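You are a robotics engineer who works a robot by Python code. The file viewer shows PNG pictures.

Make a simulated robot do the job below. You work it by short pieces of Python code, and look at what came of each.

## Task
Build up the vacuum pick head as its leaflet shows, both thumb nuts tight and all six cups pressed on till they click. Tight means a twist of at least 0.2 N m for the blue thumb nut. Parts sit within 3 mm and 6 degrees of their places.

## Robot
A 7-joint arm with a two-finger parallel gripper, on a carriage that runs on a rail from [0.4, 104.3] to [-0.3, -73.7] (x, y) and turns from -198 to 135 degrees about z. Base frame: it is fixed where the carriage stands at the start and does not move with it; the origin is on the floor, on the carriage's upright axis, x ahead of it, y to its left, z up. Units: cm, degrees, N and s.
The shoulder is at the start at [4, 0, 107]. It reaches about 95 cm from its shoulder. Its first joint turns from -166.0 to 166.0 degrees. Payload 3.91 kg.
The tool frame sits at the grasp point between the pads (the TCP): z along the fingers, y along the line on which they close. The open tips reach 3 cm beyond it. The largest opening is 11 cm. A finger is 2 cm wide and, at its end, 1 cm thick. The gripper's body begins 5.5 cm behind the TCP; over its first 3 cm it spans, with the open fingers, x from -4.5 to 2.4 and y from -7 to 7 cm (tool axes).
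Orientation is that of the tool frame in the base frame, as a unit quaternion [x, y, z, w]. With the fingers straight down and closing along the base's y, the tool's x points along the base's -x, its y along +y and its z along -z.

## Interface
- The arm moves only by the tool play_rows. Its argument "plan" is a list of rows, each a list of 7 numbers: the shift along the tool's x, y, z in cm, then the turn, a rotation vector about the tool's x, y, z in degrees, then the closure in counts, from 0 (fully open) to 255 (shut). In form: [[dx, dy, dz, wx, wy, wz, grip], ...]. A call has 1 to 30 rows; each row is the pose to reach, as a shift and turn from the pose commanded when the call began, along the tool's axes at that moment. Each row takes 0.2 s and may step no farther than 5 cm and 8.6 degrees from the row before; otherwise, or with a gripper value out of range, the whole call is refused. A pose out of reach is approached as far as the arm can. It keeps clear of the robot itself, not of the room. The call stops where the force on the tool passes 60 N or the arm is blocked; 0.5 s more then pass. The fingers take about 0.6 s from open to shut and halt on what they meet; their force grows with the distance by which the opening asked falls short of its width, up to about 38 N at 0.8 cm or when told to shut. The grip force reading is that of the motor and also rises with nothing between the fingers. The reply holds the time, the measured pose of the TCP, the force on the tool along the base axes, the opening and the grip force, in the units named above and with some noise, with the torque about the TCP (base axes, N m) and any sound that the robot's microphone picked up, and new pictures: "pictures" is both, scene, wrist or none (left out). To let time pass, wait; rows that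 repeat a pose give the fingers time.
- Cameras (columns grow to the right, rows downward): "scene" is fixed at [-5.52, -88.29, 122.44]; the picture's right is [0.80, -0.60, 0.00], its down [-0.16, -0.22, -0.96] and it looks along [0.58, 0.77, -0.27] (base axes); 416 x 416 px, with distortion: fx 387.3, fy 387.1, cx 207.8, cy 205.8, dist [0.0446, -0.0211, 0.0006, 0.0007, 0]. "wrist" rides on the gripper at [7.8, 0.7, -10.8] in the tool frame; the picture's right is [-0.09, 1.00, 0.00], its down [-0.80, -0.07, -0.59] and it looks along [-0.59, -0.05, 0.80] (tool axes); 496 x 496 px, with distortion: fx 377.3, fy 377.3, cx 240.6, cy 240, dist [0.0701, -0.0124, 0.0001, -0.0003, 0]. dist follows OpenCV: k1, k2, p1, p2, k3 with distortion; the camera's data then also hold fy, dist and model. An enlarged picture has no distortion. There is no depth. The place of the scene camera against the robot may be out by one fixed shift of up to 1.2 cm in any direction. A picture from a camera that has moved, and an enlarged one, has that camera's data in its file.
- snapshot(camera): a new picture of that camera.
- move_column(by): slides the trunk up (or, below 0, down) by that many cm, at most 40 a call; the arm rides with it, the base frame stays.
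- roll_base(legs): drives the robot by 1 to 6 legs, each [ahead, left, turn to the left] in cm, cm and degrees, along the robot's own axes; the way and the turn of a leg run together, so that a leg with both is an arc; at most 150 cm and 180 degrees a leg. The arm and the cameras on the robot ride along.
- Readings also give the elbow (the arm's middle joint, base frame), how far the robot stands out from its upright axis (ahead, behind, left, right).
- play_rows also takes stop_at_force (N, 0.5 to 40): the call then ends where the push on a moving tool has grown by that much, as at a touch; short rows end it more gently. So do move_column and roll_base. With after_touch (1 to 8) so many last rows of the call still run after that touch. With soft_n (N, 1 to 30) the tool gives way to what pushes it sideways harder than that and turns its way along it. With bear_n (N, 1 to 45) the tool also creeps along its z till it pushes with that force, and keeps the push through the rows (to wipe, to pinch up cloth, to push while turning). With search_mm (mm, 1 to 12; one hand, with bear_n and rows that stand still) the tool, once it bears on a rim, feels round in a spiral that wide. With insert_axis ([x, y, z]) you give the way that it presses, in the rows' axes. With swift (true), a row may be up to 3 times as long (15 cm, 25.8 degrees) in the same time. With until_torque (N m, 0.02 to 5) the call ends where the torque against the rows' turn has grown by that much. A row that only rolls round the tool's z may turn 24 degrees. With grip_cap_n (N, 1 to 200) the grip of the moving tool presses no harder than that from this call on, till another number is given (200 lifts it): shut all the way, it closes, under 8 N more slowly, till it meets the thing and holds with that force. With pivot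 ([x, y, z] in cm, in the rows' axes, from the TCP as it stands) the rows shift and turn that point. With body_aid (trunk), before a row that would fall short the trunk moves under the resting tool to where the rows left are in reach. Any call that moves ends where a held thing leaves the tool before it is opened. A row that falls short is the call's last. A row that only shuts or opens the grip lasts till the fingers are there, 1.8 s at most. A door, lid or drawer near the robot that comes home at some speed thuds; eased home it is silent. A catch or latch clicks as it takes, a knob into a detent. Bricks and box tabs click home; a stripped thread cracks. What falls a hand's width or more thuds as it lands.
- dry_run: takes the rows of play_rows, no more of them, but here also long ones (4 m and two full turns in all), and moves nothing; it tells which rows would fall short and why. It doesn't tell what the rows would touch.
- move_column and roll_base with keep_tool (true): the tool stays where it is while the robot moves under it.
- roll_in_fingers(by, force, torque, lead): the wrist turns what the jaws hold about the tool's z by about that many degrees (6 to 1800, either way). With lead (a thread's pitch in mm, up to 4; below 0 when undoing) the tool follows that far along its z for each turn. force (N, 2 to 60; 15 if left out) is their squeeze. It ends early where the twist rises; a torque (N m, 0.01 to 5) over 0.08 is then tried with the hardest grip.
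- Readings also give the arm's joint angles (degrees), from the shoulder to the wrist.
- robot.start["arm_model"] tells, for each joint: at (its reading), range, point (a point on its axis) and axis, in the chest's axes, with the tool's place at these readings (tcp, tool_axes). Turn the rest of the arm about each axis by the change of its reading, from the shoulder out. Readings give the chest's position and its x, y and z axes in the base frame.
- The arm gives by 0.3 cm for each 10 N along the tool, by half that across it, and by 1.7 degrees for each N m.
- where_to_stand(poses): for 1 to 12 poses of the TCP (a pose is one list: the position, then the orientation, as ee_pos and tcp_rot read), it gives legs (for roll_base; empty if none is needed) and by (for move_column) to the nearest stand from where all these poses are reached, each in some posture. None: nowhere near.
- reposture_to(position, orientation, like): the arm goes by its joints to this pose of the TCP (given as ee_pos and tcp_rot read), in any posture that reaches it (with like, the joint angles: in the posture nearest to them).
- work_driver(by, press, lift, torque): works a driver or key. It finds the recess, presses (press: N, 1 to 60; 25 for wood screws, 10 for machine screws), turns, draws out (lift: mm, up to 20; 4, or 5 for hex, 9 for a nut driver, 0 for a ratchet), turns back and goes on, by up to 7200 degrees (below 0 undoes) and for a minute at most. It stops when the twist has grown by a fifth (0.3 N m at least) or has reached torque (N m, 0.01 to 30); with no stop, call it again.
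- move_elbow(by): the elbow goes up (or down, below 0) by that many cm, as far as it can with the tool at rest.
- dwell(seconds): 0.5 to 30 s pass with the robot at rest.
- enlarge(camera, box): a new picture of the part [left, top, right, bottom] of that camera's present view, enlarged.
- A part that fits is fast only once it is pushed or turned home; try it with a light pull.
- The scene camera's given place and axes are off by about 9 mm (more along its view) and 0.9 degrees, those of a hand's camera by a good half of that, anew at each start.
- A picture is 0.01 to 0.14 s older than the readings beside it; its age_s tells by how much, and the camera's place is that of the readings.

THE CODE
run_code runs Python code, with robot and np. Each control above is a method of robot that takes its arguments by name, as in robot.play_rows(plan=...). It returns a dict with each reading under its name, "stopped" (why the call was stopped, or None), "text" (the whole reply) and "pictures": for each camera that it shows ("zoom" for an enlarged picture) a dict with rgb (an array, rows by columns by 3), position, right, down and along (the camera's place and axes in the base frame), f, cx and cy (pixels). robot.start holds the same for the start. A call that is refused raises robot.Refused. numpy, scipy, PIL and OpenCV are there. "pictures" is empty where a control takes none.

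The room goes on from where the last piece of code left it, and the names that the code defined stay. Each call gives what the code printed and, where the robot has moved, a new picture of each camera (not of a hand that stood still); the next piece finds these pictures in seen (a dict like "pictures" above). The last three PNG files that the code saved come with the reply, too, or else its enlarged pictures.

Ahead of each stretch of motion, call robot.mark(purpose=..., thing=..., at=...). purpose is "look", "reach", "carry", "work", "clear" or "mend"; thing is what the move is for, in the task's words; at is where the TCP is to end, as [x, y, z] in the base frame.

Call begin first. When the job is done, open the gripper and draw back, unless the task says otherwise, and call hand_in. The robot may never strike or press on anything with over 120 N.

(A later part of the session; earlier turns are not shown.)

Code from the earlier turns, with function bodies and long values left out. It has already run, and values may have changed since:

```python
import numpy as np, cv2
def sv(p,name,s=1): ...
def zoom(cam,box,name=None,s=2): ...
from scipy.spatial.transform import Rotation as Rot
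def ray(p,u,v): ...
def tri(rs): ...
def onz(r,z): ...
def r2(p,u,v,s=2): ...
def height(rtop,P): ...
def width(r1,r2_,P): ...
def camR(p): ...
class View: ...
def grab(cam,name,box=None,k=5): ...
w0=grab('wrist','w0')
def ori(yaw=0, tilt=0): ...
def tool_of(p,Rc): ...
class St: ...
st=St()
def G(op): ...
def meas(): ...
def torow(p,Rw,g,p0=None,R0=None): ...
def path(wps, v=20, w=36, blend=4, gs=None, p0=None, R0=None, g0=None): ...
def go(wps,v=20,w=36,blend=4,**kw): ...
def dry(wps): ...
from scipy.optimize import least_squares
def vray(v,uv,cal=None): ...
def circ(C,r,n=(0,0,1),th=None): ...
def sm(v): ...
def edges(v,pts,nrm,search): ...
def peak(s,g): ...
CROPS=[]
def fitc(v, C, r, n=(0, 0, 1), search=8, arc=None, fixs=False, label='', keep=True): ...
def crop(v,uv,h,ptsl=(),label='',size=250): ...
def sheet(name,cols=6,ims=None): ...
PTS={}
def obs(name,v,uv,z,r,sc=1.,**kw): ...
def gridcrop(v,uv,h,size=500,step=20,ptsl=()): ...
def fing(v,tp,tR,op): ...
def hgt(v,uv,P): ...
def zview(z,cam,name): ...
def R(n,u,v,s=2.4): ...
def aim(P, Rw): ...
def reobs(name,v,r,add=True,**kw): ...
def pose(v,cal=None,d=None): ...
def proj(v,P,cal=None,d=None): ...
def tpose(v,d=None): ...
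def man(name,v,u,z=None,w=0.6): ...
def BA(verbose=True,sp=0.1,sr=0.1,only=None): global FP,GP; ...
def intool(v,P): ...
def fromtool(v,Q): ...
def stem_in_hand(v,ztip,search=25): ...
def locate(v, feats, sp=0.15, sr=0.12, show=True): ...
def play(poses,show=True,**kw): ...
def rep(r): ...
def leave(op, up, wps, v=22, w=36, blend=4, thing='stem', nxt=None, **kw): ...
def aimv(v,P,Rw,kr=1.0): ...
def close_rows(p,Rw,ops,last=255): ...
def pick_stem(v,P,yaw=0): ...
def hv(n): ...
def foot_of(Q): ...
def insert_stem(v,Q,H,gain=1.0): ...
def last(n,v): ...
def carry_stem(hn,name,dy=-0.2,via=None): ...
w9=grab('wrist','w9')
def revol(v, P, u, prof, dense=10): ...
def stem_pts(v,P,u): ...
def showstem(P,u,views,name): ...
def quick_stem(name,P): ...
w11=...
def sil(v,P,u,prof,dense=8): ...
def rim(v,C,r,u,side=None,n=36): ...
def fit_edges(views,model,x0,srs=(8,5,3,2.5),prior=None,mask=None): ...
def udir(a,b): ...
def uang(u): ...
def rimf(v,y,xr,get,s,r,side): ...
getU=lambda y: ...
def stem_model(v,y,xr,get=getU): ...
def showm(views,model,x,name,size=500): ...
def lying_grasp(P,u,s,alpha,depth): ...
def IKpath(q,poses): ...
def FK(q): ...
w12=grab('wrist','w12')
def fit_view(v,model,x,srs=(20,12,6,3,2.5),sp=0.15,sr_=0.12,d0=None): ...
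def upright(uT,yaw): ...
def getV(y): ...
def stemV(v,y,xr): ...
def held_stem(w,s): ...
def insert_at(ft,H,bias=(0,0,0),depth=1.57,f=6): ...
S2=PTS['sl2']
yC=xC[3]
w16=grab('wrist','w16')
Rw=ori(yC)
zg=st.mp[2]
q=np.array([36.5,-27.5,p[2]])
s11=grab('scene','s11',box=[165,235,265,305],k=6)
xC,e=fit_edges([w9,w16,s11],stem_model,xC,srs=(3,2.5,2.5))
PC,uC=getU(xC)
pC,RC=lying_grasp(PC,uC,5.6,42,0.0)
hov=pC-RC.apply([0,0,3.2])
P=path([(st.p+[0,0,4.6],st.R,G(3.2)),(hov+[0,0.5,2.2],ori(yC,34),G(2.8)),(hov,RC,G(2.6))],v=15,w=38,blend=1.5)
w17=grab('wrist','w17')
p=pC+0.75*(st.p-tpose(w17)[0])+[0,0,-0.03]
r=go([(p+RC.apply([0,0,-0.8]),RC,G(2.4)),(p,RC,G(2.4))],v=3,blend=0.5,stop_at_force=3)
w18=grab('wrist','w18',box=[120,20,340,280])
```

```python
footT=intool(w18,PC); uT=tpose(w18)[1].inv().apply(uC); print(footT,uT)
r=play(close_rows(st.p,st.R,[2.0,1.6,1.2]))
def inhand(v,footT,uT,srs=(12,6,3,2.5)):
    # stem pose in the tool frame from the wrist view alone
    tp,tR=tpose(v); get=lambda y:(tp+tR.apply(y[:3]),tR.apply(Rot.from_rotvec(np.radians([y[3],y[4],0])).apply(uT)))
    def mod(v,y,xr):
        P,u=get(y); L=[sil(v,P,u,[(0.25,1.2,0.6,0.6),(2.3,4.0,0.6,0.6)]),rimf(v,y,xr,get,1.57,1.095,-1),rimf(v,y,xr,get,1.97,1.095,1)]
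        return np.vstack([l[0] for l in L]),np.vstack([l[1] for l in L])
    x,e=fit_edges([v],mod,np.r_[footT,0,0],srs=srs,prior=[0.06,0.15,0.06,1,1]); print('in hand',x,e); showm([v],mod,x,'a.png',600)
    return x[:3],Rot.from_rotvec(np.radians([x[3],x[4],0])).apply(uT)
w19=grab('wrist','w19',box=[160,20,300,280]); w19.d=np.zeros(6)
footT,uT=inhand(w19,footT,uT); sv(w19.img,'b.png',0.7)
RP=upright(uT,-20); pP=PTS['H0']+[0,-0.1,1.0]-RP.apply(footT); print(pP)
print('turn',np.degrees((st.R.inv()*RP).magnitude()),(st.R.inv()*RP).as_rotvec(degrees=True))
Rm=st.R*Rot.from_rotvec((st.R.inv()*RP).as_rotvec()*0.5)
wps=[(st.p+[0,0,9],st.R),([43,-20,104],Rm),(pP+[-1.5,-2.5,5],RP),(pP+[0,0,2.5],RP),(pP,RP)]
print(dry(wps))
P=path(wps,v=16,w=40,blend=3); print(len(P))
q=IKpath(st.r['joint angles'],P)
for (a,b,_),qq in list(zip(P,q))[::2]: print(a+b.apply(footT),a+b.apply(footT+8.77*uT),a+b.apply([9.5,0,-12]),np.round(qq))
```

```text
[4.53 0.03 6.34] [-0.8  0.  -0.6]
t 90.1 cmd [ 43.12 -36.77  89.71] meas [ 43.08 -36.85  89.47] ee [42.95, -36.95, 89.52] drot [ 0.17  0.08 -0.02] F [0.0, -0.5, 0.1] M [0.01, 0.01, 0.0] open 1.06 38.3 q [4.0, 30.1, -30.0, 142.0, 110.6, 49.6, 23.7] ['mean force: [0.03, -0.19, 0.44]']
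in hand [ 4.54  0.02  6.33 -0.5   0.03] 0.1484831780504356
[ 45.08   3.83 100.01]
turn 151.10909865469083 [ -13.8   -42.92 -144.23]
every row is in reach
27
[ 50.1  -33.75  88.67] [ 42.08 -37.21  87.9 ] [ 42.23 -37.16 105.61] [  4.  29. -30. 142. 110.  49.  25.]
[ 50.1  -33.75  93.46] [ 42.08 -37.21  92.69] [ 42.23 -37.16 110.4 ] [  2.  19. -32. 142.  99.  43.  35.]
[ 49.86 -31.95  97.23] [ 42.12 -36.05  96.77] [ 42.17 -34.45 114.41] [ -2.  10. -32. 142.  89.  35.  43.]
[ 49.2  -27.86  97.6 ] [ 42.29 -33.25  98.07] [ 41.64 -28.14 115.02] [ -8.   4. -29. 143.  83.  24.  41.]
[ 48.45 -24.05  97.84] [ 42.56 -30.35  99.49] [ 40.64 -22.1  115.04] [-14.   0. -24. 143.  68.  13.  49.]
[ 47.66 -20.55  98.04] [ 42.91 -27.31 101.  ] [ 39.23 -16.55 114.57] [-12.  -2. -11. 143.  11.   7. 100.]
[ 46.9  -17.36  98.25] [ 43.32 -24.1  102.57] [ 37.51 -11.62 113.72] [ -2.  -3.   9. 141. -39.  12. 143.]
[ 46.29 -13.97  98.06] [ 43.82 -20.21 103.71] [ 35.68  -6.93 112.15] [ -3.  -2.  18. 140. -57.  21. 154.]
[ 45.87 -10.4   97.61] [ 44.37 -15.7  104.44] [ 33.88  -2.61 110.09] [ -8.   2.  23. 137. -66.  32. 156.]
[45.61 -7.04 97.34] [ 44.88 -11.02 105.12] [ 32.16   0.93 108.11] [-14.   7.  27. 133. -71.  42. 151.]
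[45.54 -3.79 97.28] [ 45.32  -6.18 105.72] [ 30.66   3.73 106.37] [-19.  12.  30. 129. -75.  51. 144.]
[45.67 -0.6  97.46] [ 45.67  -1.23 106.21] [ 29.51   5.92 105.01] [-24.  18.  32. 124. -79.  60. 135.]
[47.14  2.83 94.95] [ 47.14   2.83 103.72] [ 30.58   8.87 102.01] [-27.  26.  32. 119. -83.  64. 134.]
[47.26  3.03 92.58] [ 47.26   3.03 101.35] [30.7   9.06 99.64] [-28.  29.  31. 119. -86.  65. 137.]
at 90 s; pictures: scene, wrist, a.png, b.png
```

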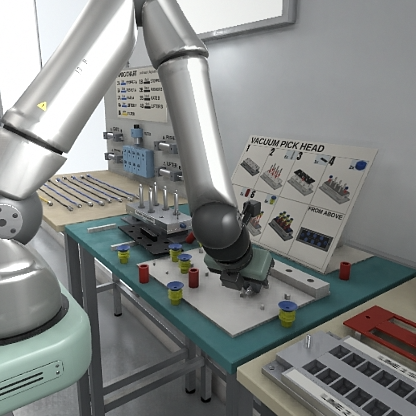

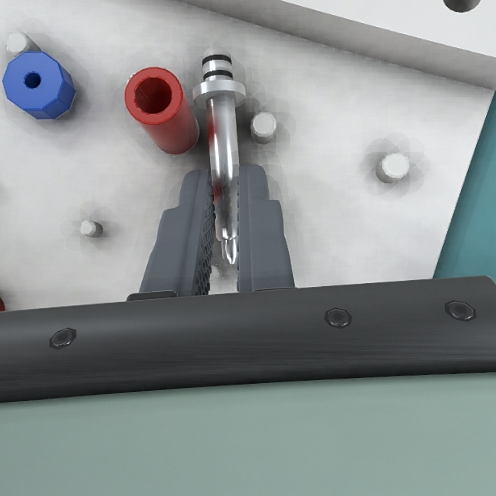

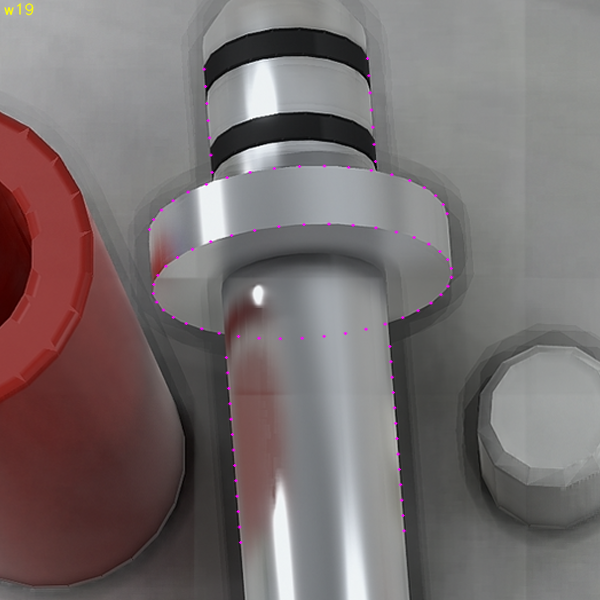

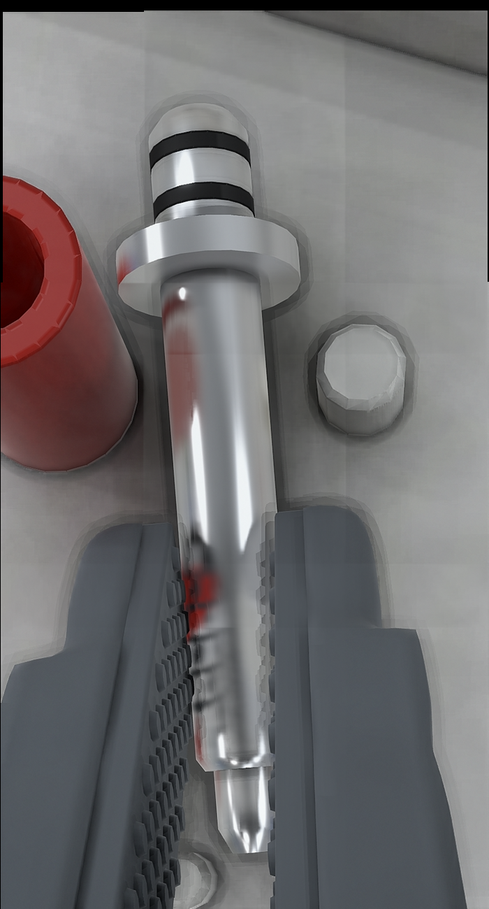

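```python
lat=np.cross([0,0,1],uC); lat/=np.linalg.norm(lat); print(lat)
P=path([(st.p+lat*0.45+[0,0,1.2],st.R),(st.p+lat*1.0+[0,0,5.0],st.R)],v=6,blend=0.5)
p1=P[-1][0]
wps=[(p1+[0.5,2,4],ori(yC+12,33)),([44,-19,104],ori(-88,-4)),(pP+[-1.5,-2.5,5],RP),(pP+[0,0,2.5],RP),(pP,RP)]
P2=path(wps,v=16,w=41,blend=3,p0=p1); print(len(P),len(P2))
print(dry([(p1,st.R)]+wps))
q=IKpath(st.r['joint angles'],P+P2)
for (a,b,_),qq in list(zip(P+P2,q))[::3]: print(a+b.apply(footT),a+b.apply([9.5,0,-12]),np.round(qq))
robot.mark(purpose='carry',thing='stem',at=list(map(float,pP-[0,0,2.5])))
r=play(P)
if 0.9<r['opening']<1.2:
    r=play(P2)
    w20=grab('wrist','w20'); sv(w20.img,'c.png',0.6)
    s12=grab('scene','s12',box=[120,160,195,235],k=6); sv(s12.img,'b.png',2.2)
```

```text
[ 0.4  -0.92  0.  ]
7 25
every row is in reach
[ 50.13 -33.82  88.26] [ 42.27 -37.23 105.2 ] [  4.  29. -30. 142. 110.  49.  24.]
[ 50.39 -34.4   91.08] [ 42.52 -37.82 108.02] [  4.  24. -31. 141. 104.  46.  30.]
[ 50.5  -34.67  93.05] [ 42.63 -38.08 109.99] [  3.  21. -32. 141.  99.  44.  35.]
[ 49.95 -31.53  95.44] [ 44.88 -34.83 113.44] [ -2.  14. -33. 135.  71.  40.  57.]
[ 48.01 -24.83  96.21] [ 45.84 -25.45 115.06] [-16.  10. -33. 130.  40.  38.  77.]
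[ 45.71 -18.94  96.7 ] [ 45.16 -15.89 115.43] [-29.   9. -31. 124.  15.  43.  92.]
[ 43.84 -14.1   97.24] [ 42.64  -7.22 114.9 ] [-39.  11. -27. 119.  -2.  51.  99.]
[43.81 -9.75 96.89] [ 37.43  -0.51 112.2 ] [-52.  10. -24. 121. -23.  46. 110.]
[44.4  -5.36 96.92] [ 32.84   3.89 108.81] [-62.  13. -22. 122. -45.  46. 119.]
[45.46 -0.67 97.4 ] [ 29.68   6.24 105.39] [-71.  17. -21. 123. -65.  47. 125.]
[47.26  3.03 93.21] [ 30.7    9.06 100.27] [-72.  27. -21. 119. -70.  44. 131.]
t 91.8 cmd [ 43.52 -37.69  94.71] meas [ 43.41 -37.94  94.51] ee [43.27, -37.98, 94.38] drot [-0.    0.11 -0.08] F [-0.1, -0.3, 0.2] M [0.02, 0.01, 0.03] open 1.06 38.2 q [3.6, 21.0, -31.8, 140.6, 99.0, 44.6, 35.0] None
t 97.4 cmd [ 45.08   3.83 100.01] meas [ 45.06   3.49 100.09] ee [44.93, 3.49, 99.92] drot [-0.09 -0.06  0.07] F [-0.2, -0.2, 0.3] M [0.02, -0.02, 0.0] open 1.06 37.5 q [-72.9, 27.4, -22.5, 119.5, -71.2, 43.0, 132.2] None
at 97 s; pictures: scene, wrist, c.png, b.png
```

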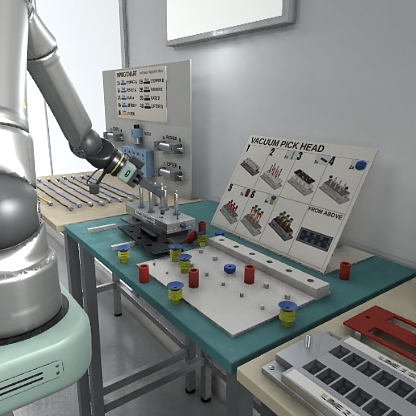

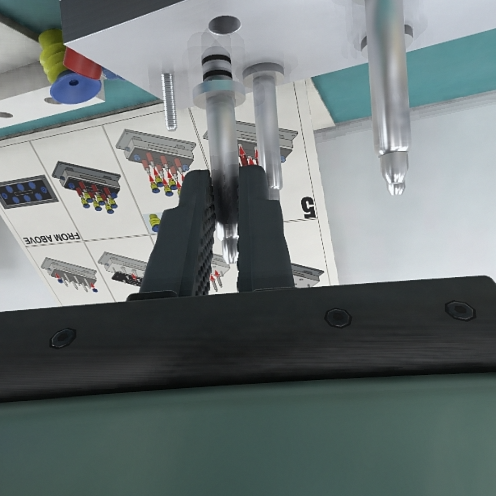

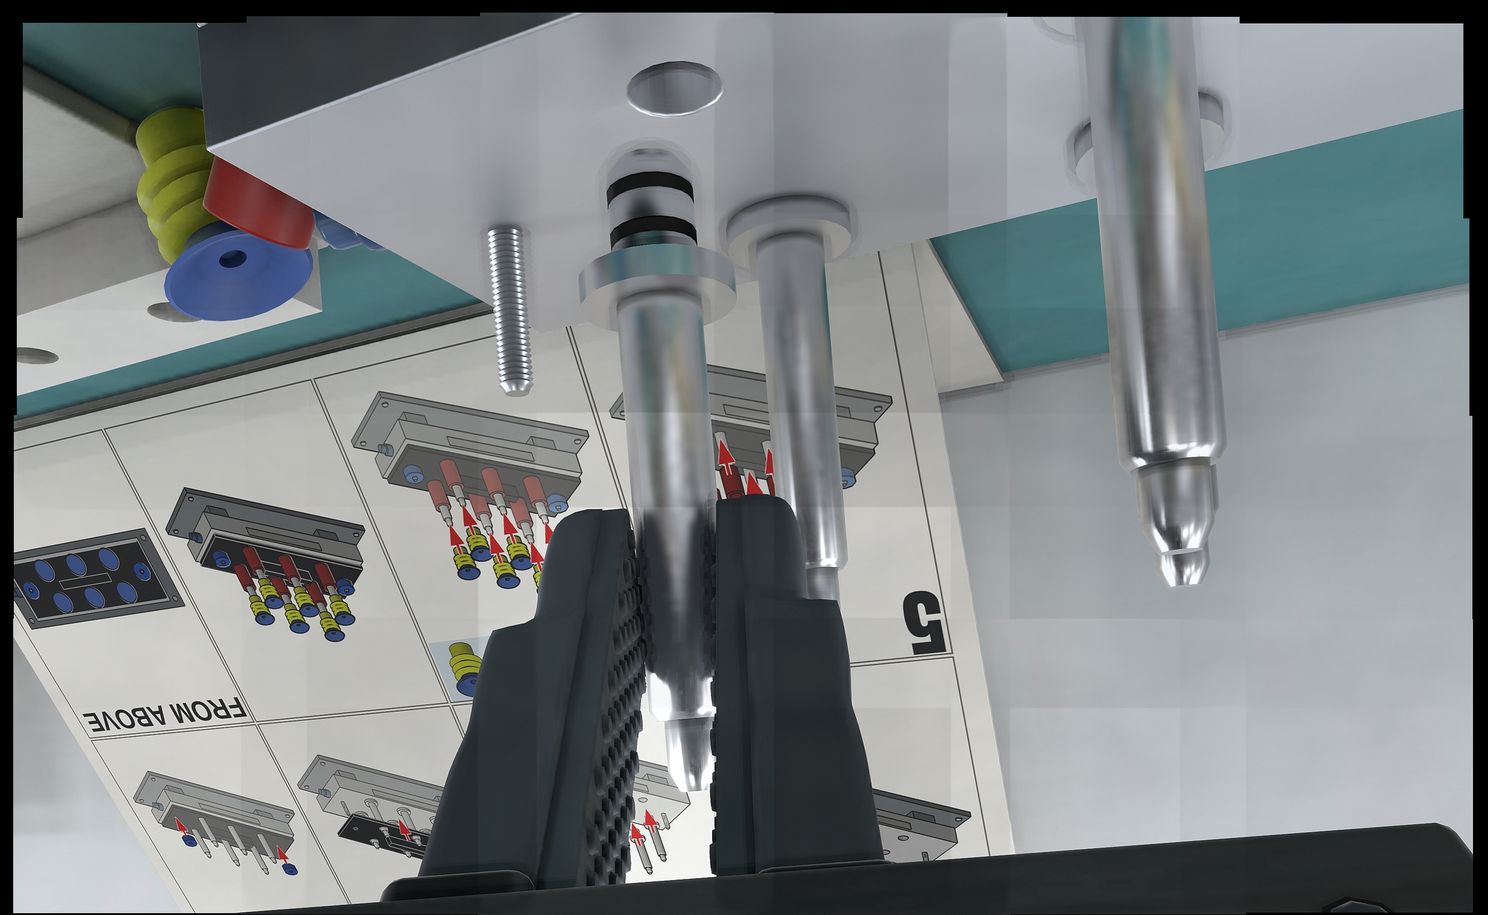

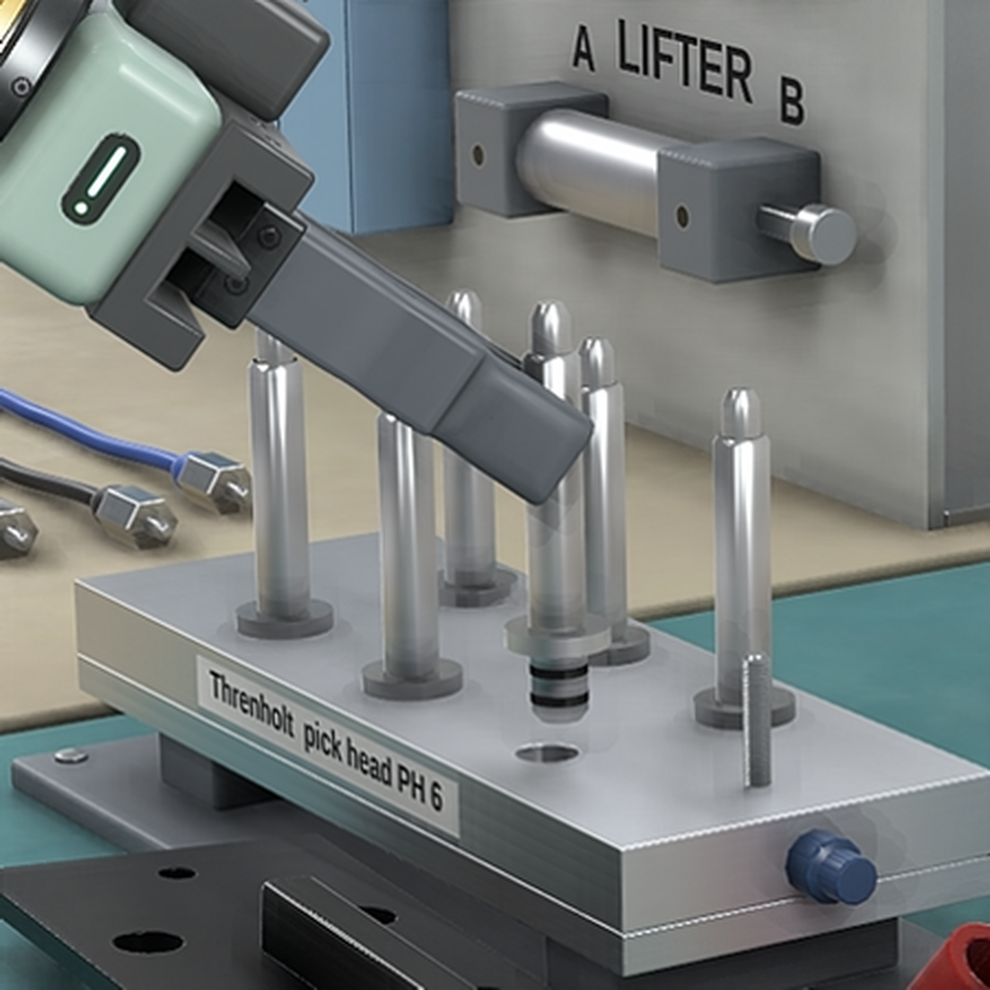

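```python
locate(w20,[('H0',0.665),('rack4',0.695)]); sheet('b.png')
x=held_stem(w20,s12); print(PTS['H0']-x[:3])
```

```text
w20 d [-0.02 -0.03 -0.09  0.1   0.04 -0.04] true [ 45.04   3.46 100.  ] rot [ -9.43 -52.45 -18.42] H0[0. 0.] rack4[-0.  -0.1]
pred [47.23  2.66 92.57 -0.02 -0.01] fit [47.27  2.62 92.54  0.05  0.17] 0.1899628042992316
[-0.01  0.51 -0.95]
at 97 s; pictures: b.png, a.png
```

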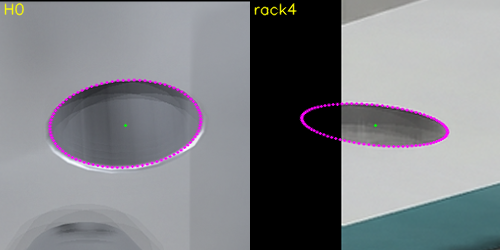

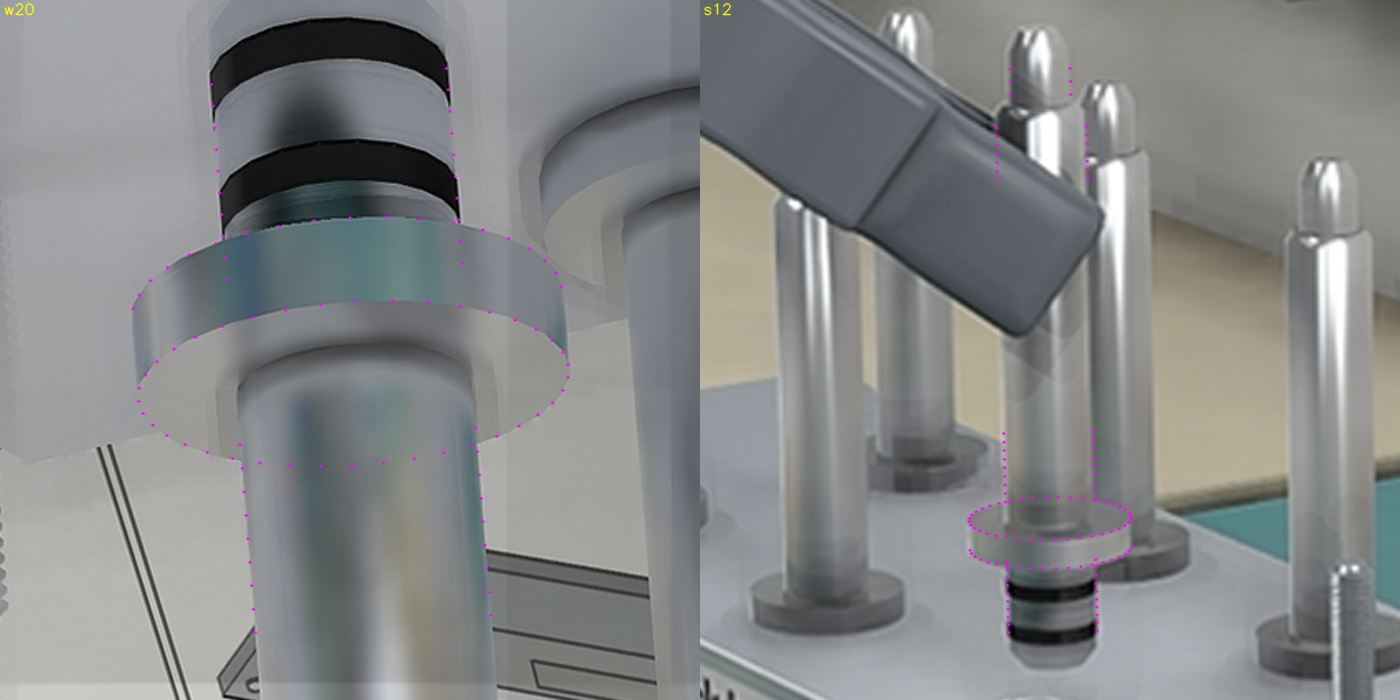

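```python
r=go([(st.p+[0,0.42,-0.6],st.R)],v=2)
w21=grab('wrist','w21',box=[0,0,300,160]); s13=grab('scene','s13',box=[130,170,195,235],k=6)
locate(w21,[('H0',0.665,(150,390)),('rack4',0.695)]); sheet('b.png')
x=held_stem(w21,s13); print(PTS['H0']-x[:3])
```

```text
t 98.5 cmd [45.08  4.25 99.41] meas [45.13  3.94 99.55] ee [44.91, 3.91, 99.35] drot [-0.12 -0.02  0.04] F [-0.3, -0.9, 0.0] M [0.0, 0.0, -0.02] open 1.06 37.6 q [-72.9, 28.4, -22.2, 118.8, -70.9, 43.0, 132.5] None
w21 d [-0.06  0.03 -0.07  0.01  0.01 -0.02] true [45.07  3.98 99.49] rot [ -9.55 -52.46 -18.37] H0[ 0. -0.] rack4[-0. -0.]
pred [47.26  3.16 92.06 -0.01  0.11] fit [47.29  3.12 92.03  0.1   0.32] 0.20397049991494037
[-0.03  0.01 -0.45]
at 99 s; pictures: scene, wrist, b.png, a.png
```

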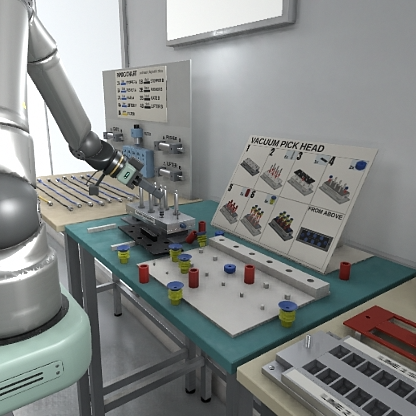

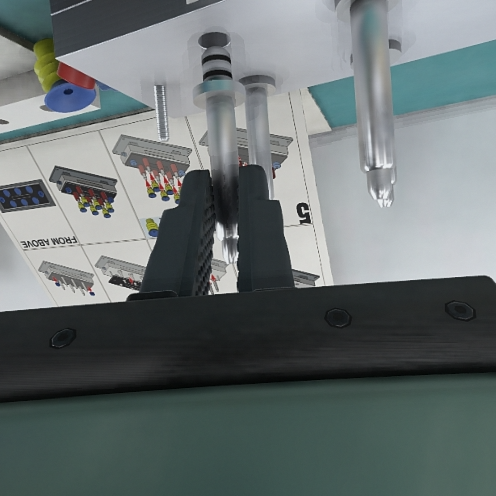

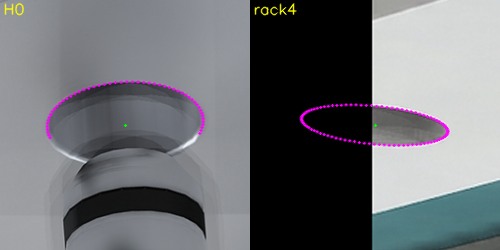

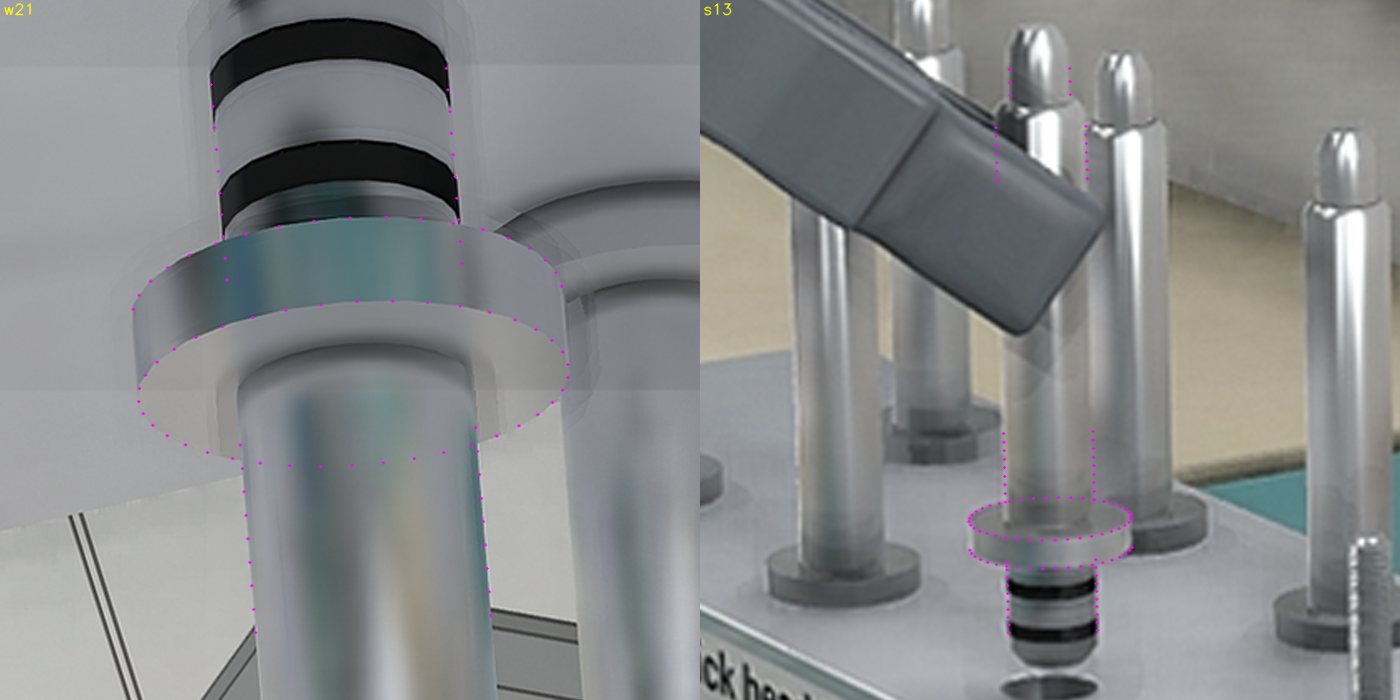

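```python
r=insert_at(x[:3],PTS['H0'],f=5)
s14=grab('scene','s14',box=[105,160,205,265],k=6); sv(s14.img,'b.png',2)
def bright(v):
    b=View(); b.__dict__.update({k:w for k,w in v.__dict__.items() if k!='sm'}); b.img=(255*(v.img/255.)**0.5).astype(np.uint8); return b
sv(bright(s14).img,'c.png',2)
```

```text
t 101.1 cmd [45.05  4.26 97.45] meas [45.13  3.96 97.45] ee [44.94, 3.99, 97.29] drot [ 0.02 -0.01 -0.01] F [0.2, 0.2, 1.0] M [-0.01, -0.02, -0.04] open 1.06 38.2 q [-73.1, 31.0, -22.3, 119.1, -72.6, 41.7, 136.1] ["stopped in row 10: the force on the tool changed by as much as was asked; the commanded pose now lies on the row's line, as far along as the tool got"]
depth left -0.08480230090751206
at 101 s; pictures: scene, wrist, b.png, c.png
```

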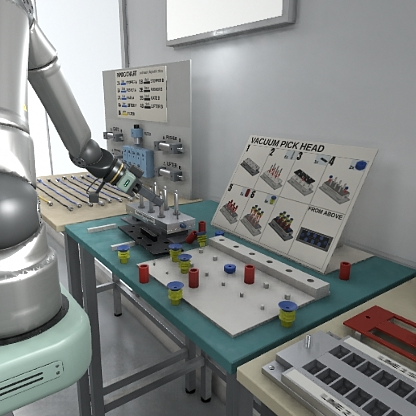

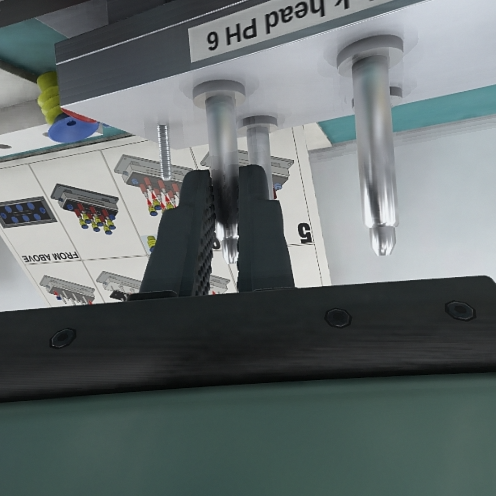

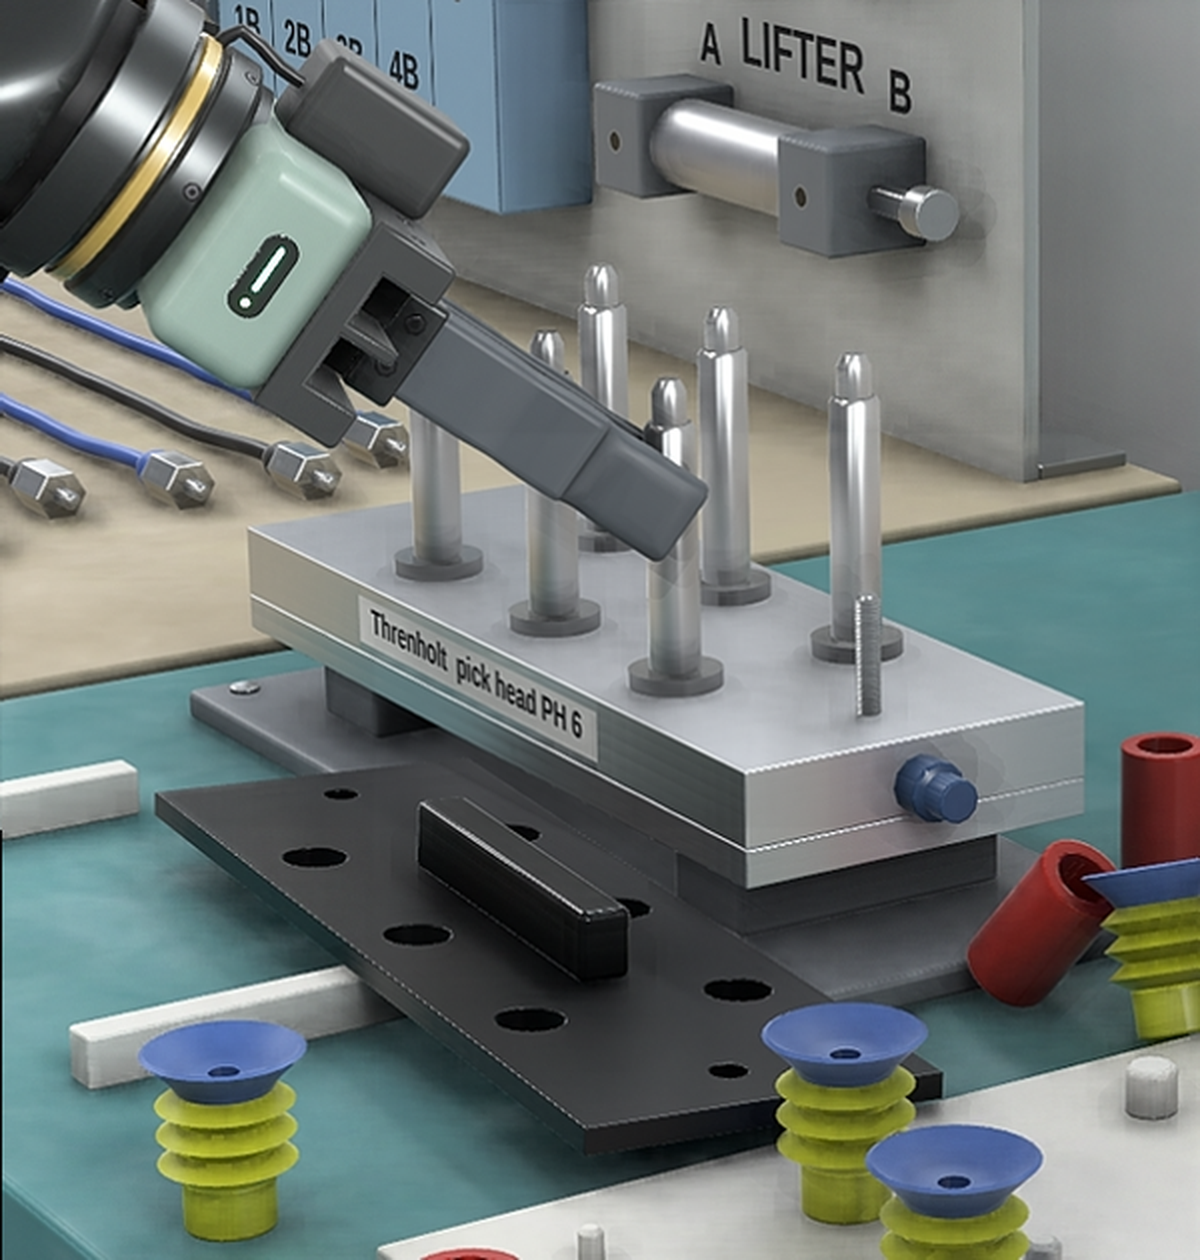

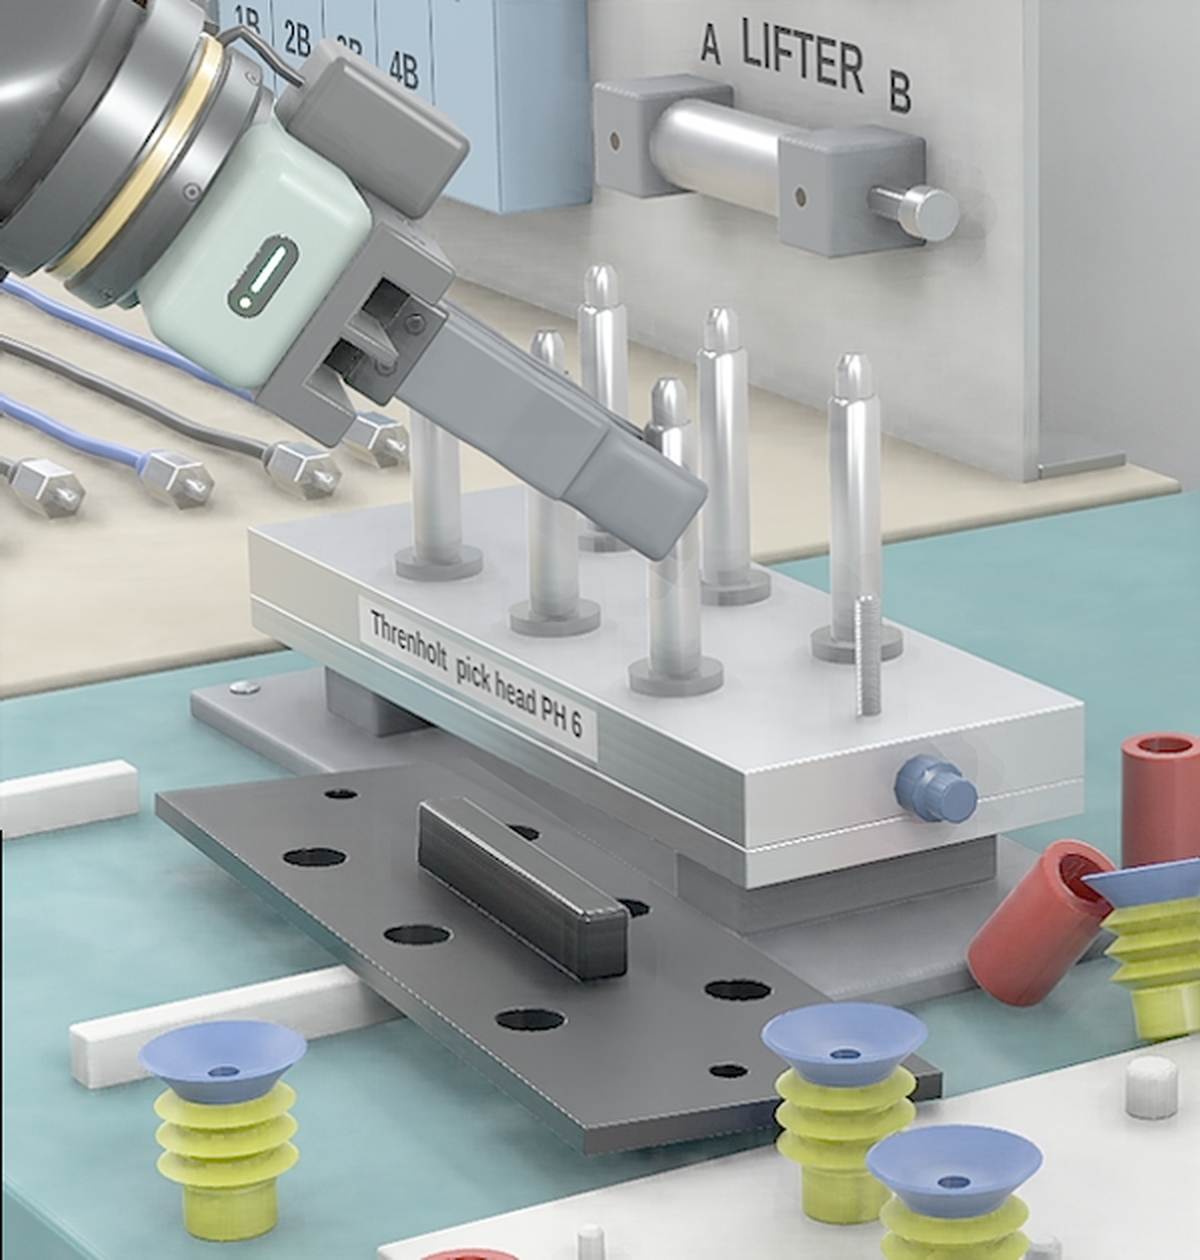

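```python
PH={'n0':(-2.4,-6),'n1':(-2.4,0),'n2':(-2.4,6),'f0':(2.4,-6),'f1':(2.4,0),'f2':(2.4,6),'e0':(0,-10.45),'e1':(0,10.45)}
PR={k:(0.39 if k[0]=='e' else 0.72) for k in PH}
def plateT(y): return y[:3],Rot.from_rotvec(np.radians(y[3:6]))
def pl(y,q): c,Rp=plateT(y); q=np.asarray(q,float); return c+Rp.apply(q if q.shape[-1]==3 else np.r_[q,0])
PO=[(s14,'n0',(530,1020),2),(s14,'n1',(417,934),2),(s14,'n2',(315,857),2),(s14,'f0',(737,989),2),(s14,'e0',(728,1070),2),(s14,'e1',(340,794),2),
(w11,'e1',(439,107),.6),(w11,'f2',(236,249),.6),(w12,'f0',(927,81),.6),(w12,'f1',(1197,74),.6),(w0,'e0',(1425,550),.6)]
f=lambda y: np.concatenate([proj(v,pl(y,PH[k]))-np.array(u)/s for v,k,u,s in PO])
s=least_squares(f,[41,1,87.8,0,0,-4]); yP=s.x; print(yP,np.round(s.fun,1))
BV={id(v):bright(v) for v in (s14,w11,w12,w0)}
PO2=[]
for v,k,u,sc in PO:
    uu,rr,e=fitc(BV[id(v)],pl(yP,PH[k]),PR[k],n=plateT(yP)[1].apply([0,0,1]),search=5,label=k+v.name); PO2.append((v,k,uu,1)); print(k,v.name,round(rr,3),round(e,2))
sheet('a.png')
PO=PO2; s=least_squares(f,yP,loss='soft_l1'); yP=s.x; print(yP,np.round(s.fun,1))
def inpl(y,P): c,Rp=plateT(y); return Rp.inv().apply(P-c)
def onpl(y,r,h=0):
    c,Rp=plateT(y); o=inpl(y,r[0]); d=Rp.inv().apply(r[1]); return o+d*(h-o[2])/d[2]
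for u in [(584,1131),(155,795),(943,1073)]: print('corner',onpl(yP,vray(s14,np.array(u)/2)))
print('corner',onpl(yP,vray(w12,np.array((655,164))/.6)))
for u in [(584,982),(628,974),(418,864)]: print('rib base',onpl(yP,vray(s14,np.array(u)/2)))
b=pl(yP,onpl(yP,vray(s14,np.array((584,982))/2))); print('rib top',inpl(yP,hgt(s14,np.array((584,917))/2,b)))
b=pl(yP,onpl(yP,vray(s14,np.array((584,1131))/2))); print('thick',inpl(yP,hgt(s14,np.array((584,1155))/2,b)))
hc=onz(vray(s14,np.array((747,772))/2),91.585); print('head corner',hc,hgt(s14,np.array((747,888))/2,hc),onz(vray(s14,np.array((247,527))/2),91.585),onz(vray(s14,np.array((1083,702))/2),91.585))
print([pl(yP,(sx*4.1,sy*12.3)) for sx in(-1,1) for sy in (-1,1)])
obs('cup5',s14,(222,1047),89.75,1.58,2); print(PTS['cup5']); CROPS.clear()
```

```text
[41.62  0.63 87.73 -0.04  3.54 -4.46] [-1.  -0.9 -1.  -0.  -1.3  0.2 -0.4  0.3 -0.1  0.3 -1.   0.3  1.7  1.1 -1.9 -1.5  1.2  0.1 -0.6  0.9 -1.7  0.9]
n0 s14 0.703 0.12
n1 s14 0.705 0.11
n2 s14 0.71 0.13
f0 s14 0.699 0.12
e0 s14 0.378 0.09
e1 s14 0.364 0.13
e1 w11 0.404 0.37
f2 w11 0.729 0.4
f0 w12 0.726 0.48
f1 w12 0.727 0.38
e0 w0 0.419 0.23
[41.64  0.63 87.74 -0.    3.39 -4.51] [-0.  -0.4  0.  -0.2 -0.1  0.2  0.1 -0.   0.5  0.  -0.3  0.1  3.   0.6 -2.2 -0.9  0.3 -0.3  0.   0.1 -2.1  0.4]
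corner [ -4.09 -12.42   0.  ]
corner [-4.04 11.9   0.  ]
corner [  3.94 -12.3    0.  ]
corner [  3.96 -12.19   0.  ]
rib base [-0.39 -4.34  0.  ]
rib base [ 0.69 -4.22  0.  ]
rib base [-0.42  4.63  0.  ]
rib top [-0.44 -4.36  1.46]
thick [ -4.07 -12.42  -0.5 ]
head corner [45.2  -3.36 91.58] [45.16 -3.33 88.93] [45.22 21.57 91.58] [54.11 -3.32 91.58]
[array([ 36.6 , -11.31,  88.01]), array([38.53, 13.21, 87.95]), array([ 44.76, -11.95,  87.53]), array([46.69, 12.57, 87.47])]
cup5 s14 [110.85 524.86] 1.595 0.16
[30.96 -7.42 89.75]
at 101 s; pictures: a.png
```

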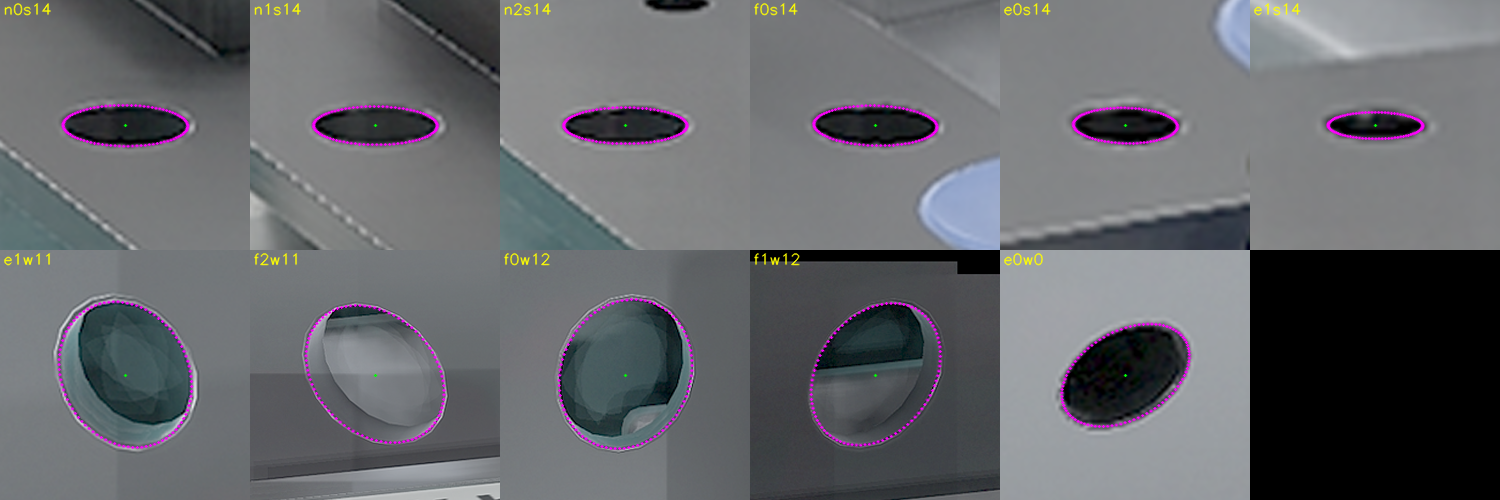

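```python
cP,RPl=plateT(yP); Rg=RPl*ori(-90); pg=pl(yP,[0,-2.5,3.25]); hov=pl(yP,[0,-2.5,7.8]); print(pg,hov)
def body_clear(p,Rw,op=3.0):
    # least distance from the hand's boxes to the six stems
    boxes=[((-2.3,2.3),(-5.6,5.6),(-11,-5.5)),((-4.5,-2.3),(-2.2,2.2),(-11,-6)),((-1.15,1.15),(op/2,op/2+1.55),(-5.5,0.2)),((-1.15,1.15),(-op/2-1.55,-op/2),(-5.5,0.2)),((-1,1),(op/2,op/2+1.05),(0.2,3)),((-1,1),(-op/2-1.05,-op/2),(0.2,3)),((6,10.5),(-1.5,3),(-14,-9.5))]
    X=np.array([PTS['H%d'%i]+[0,0,h] for i in range(6) for h in np.arange(0.5,7.3,0.45)]); Xt=Rw.inv().apply(X-p); best=99
    for b in boxes:
        b=np.array(b); best=min(best,np.linalg.norm(np.maximum(np.maximum(b[:,0]-Xt,Xt-b[:,1]),0),axis=1).min())
    return round(best-0.6,2)
wps=[(st.p+st.R.apply([0,0,-5])+[0,0,0.8],st.R,G(2.8)),(hov+[-1.0,1,4],ori(-80,-9),G(3.0)),(hov,Rg,G(3.0))]
P=path(wps,v=15,w=40,blend=2.5,g0=G(2.6)); print([body_clear(a,b,2.8) for a,b,_ in P],body_clear(pg,Rg)); print(dry(wps+[(pg,Rg)]))
robot.mark(purpose='clear',thing='stem',at=list(map(float,wps[0][0])))
play([(st.p,st.R,G(2.6))],show=False)
robot.mark(purpose='reach',thing='plate',at=list(map(float,pg)))
r=play(P)
w22=grab('wrist','w22'); sv(bright(w22).img,'a.png',0.6)
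```

```text
[41.64 -1.87 90.99] [41.91 -1.88 95.53]
[np.float64(0.5), np.float64(1.0), np.float64(2.61), np.float64(2.94), np.float64(2.45), np.float64(1.97), np.float64(1.87), np.float64(2.22), np.float64(2.82), np.float64(3.3), np.float64(3.41), np.float64(3.57), np.float64(3.67), np.float64(3.25), np.float64(3.02), np.float64(3.04)] 1.46
every row is in reach
t 105.3 cmd [41.91 -1.88 95.53] meas [41.68 -2.22 95.38] ee [41.73, -2.25, 95.39] drot [0.22 0.06 0.24] F [0.1, -0.6, 0.6] M [0.05, -0.01, 0.01] open 2.96 0.1 q [-40.9, 24.3, -11.1, 114.4, 9.3, 44.8, 117.9] None
at 105 s; pictures: scene, wrist, a.png
```

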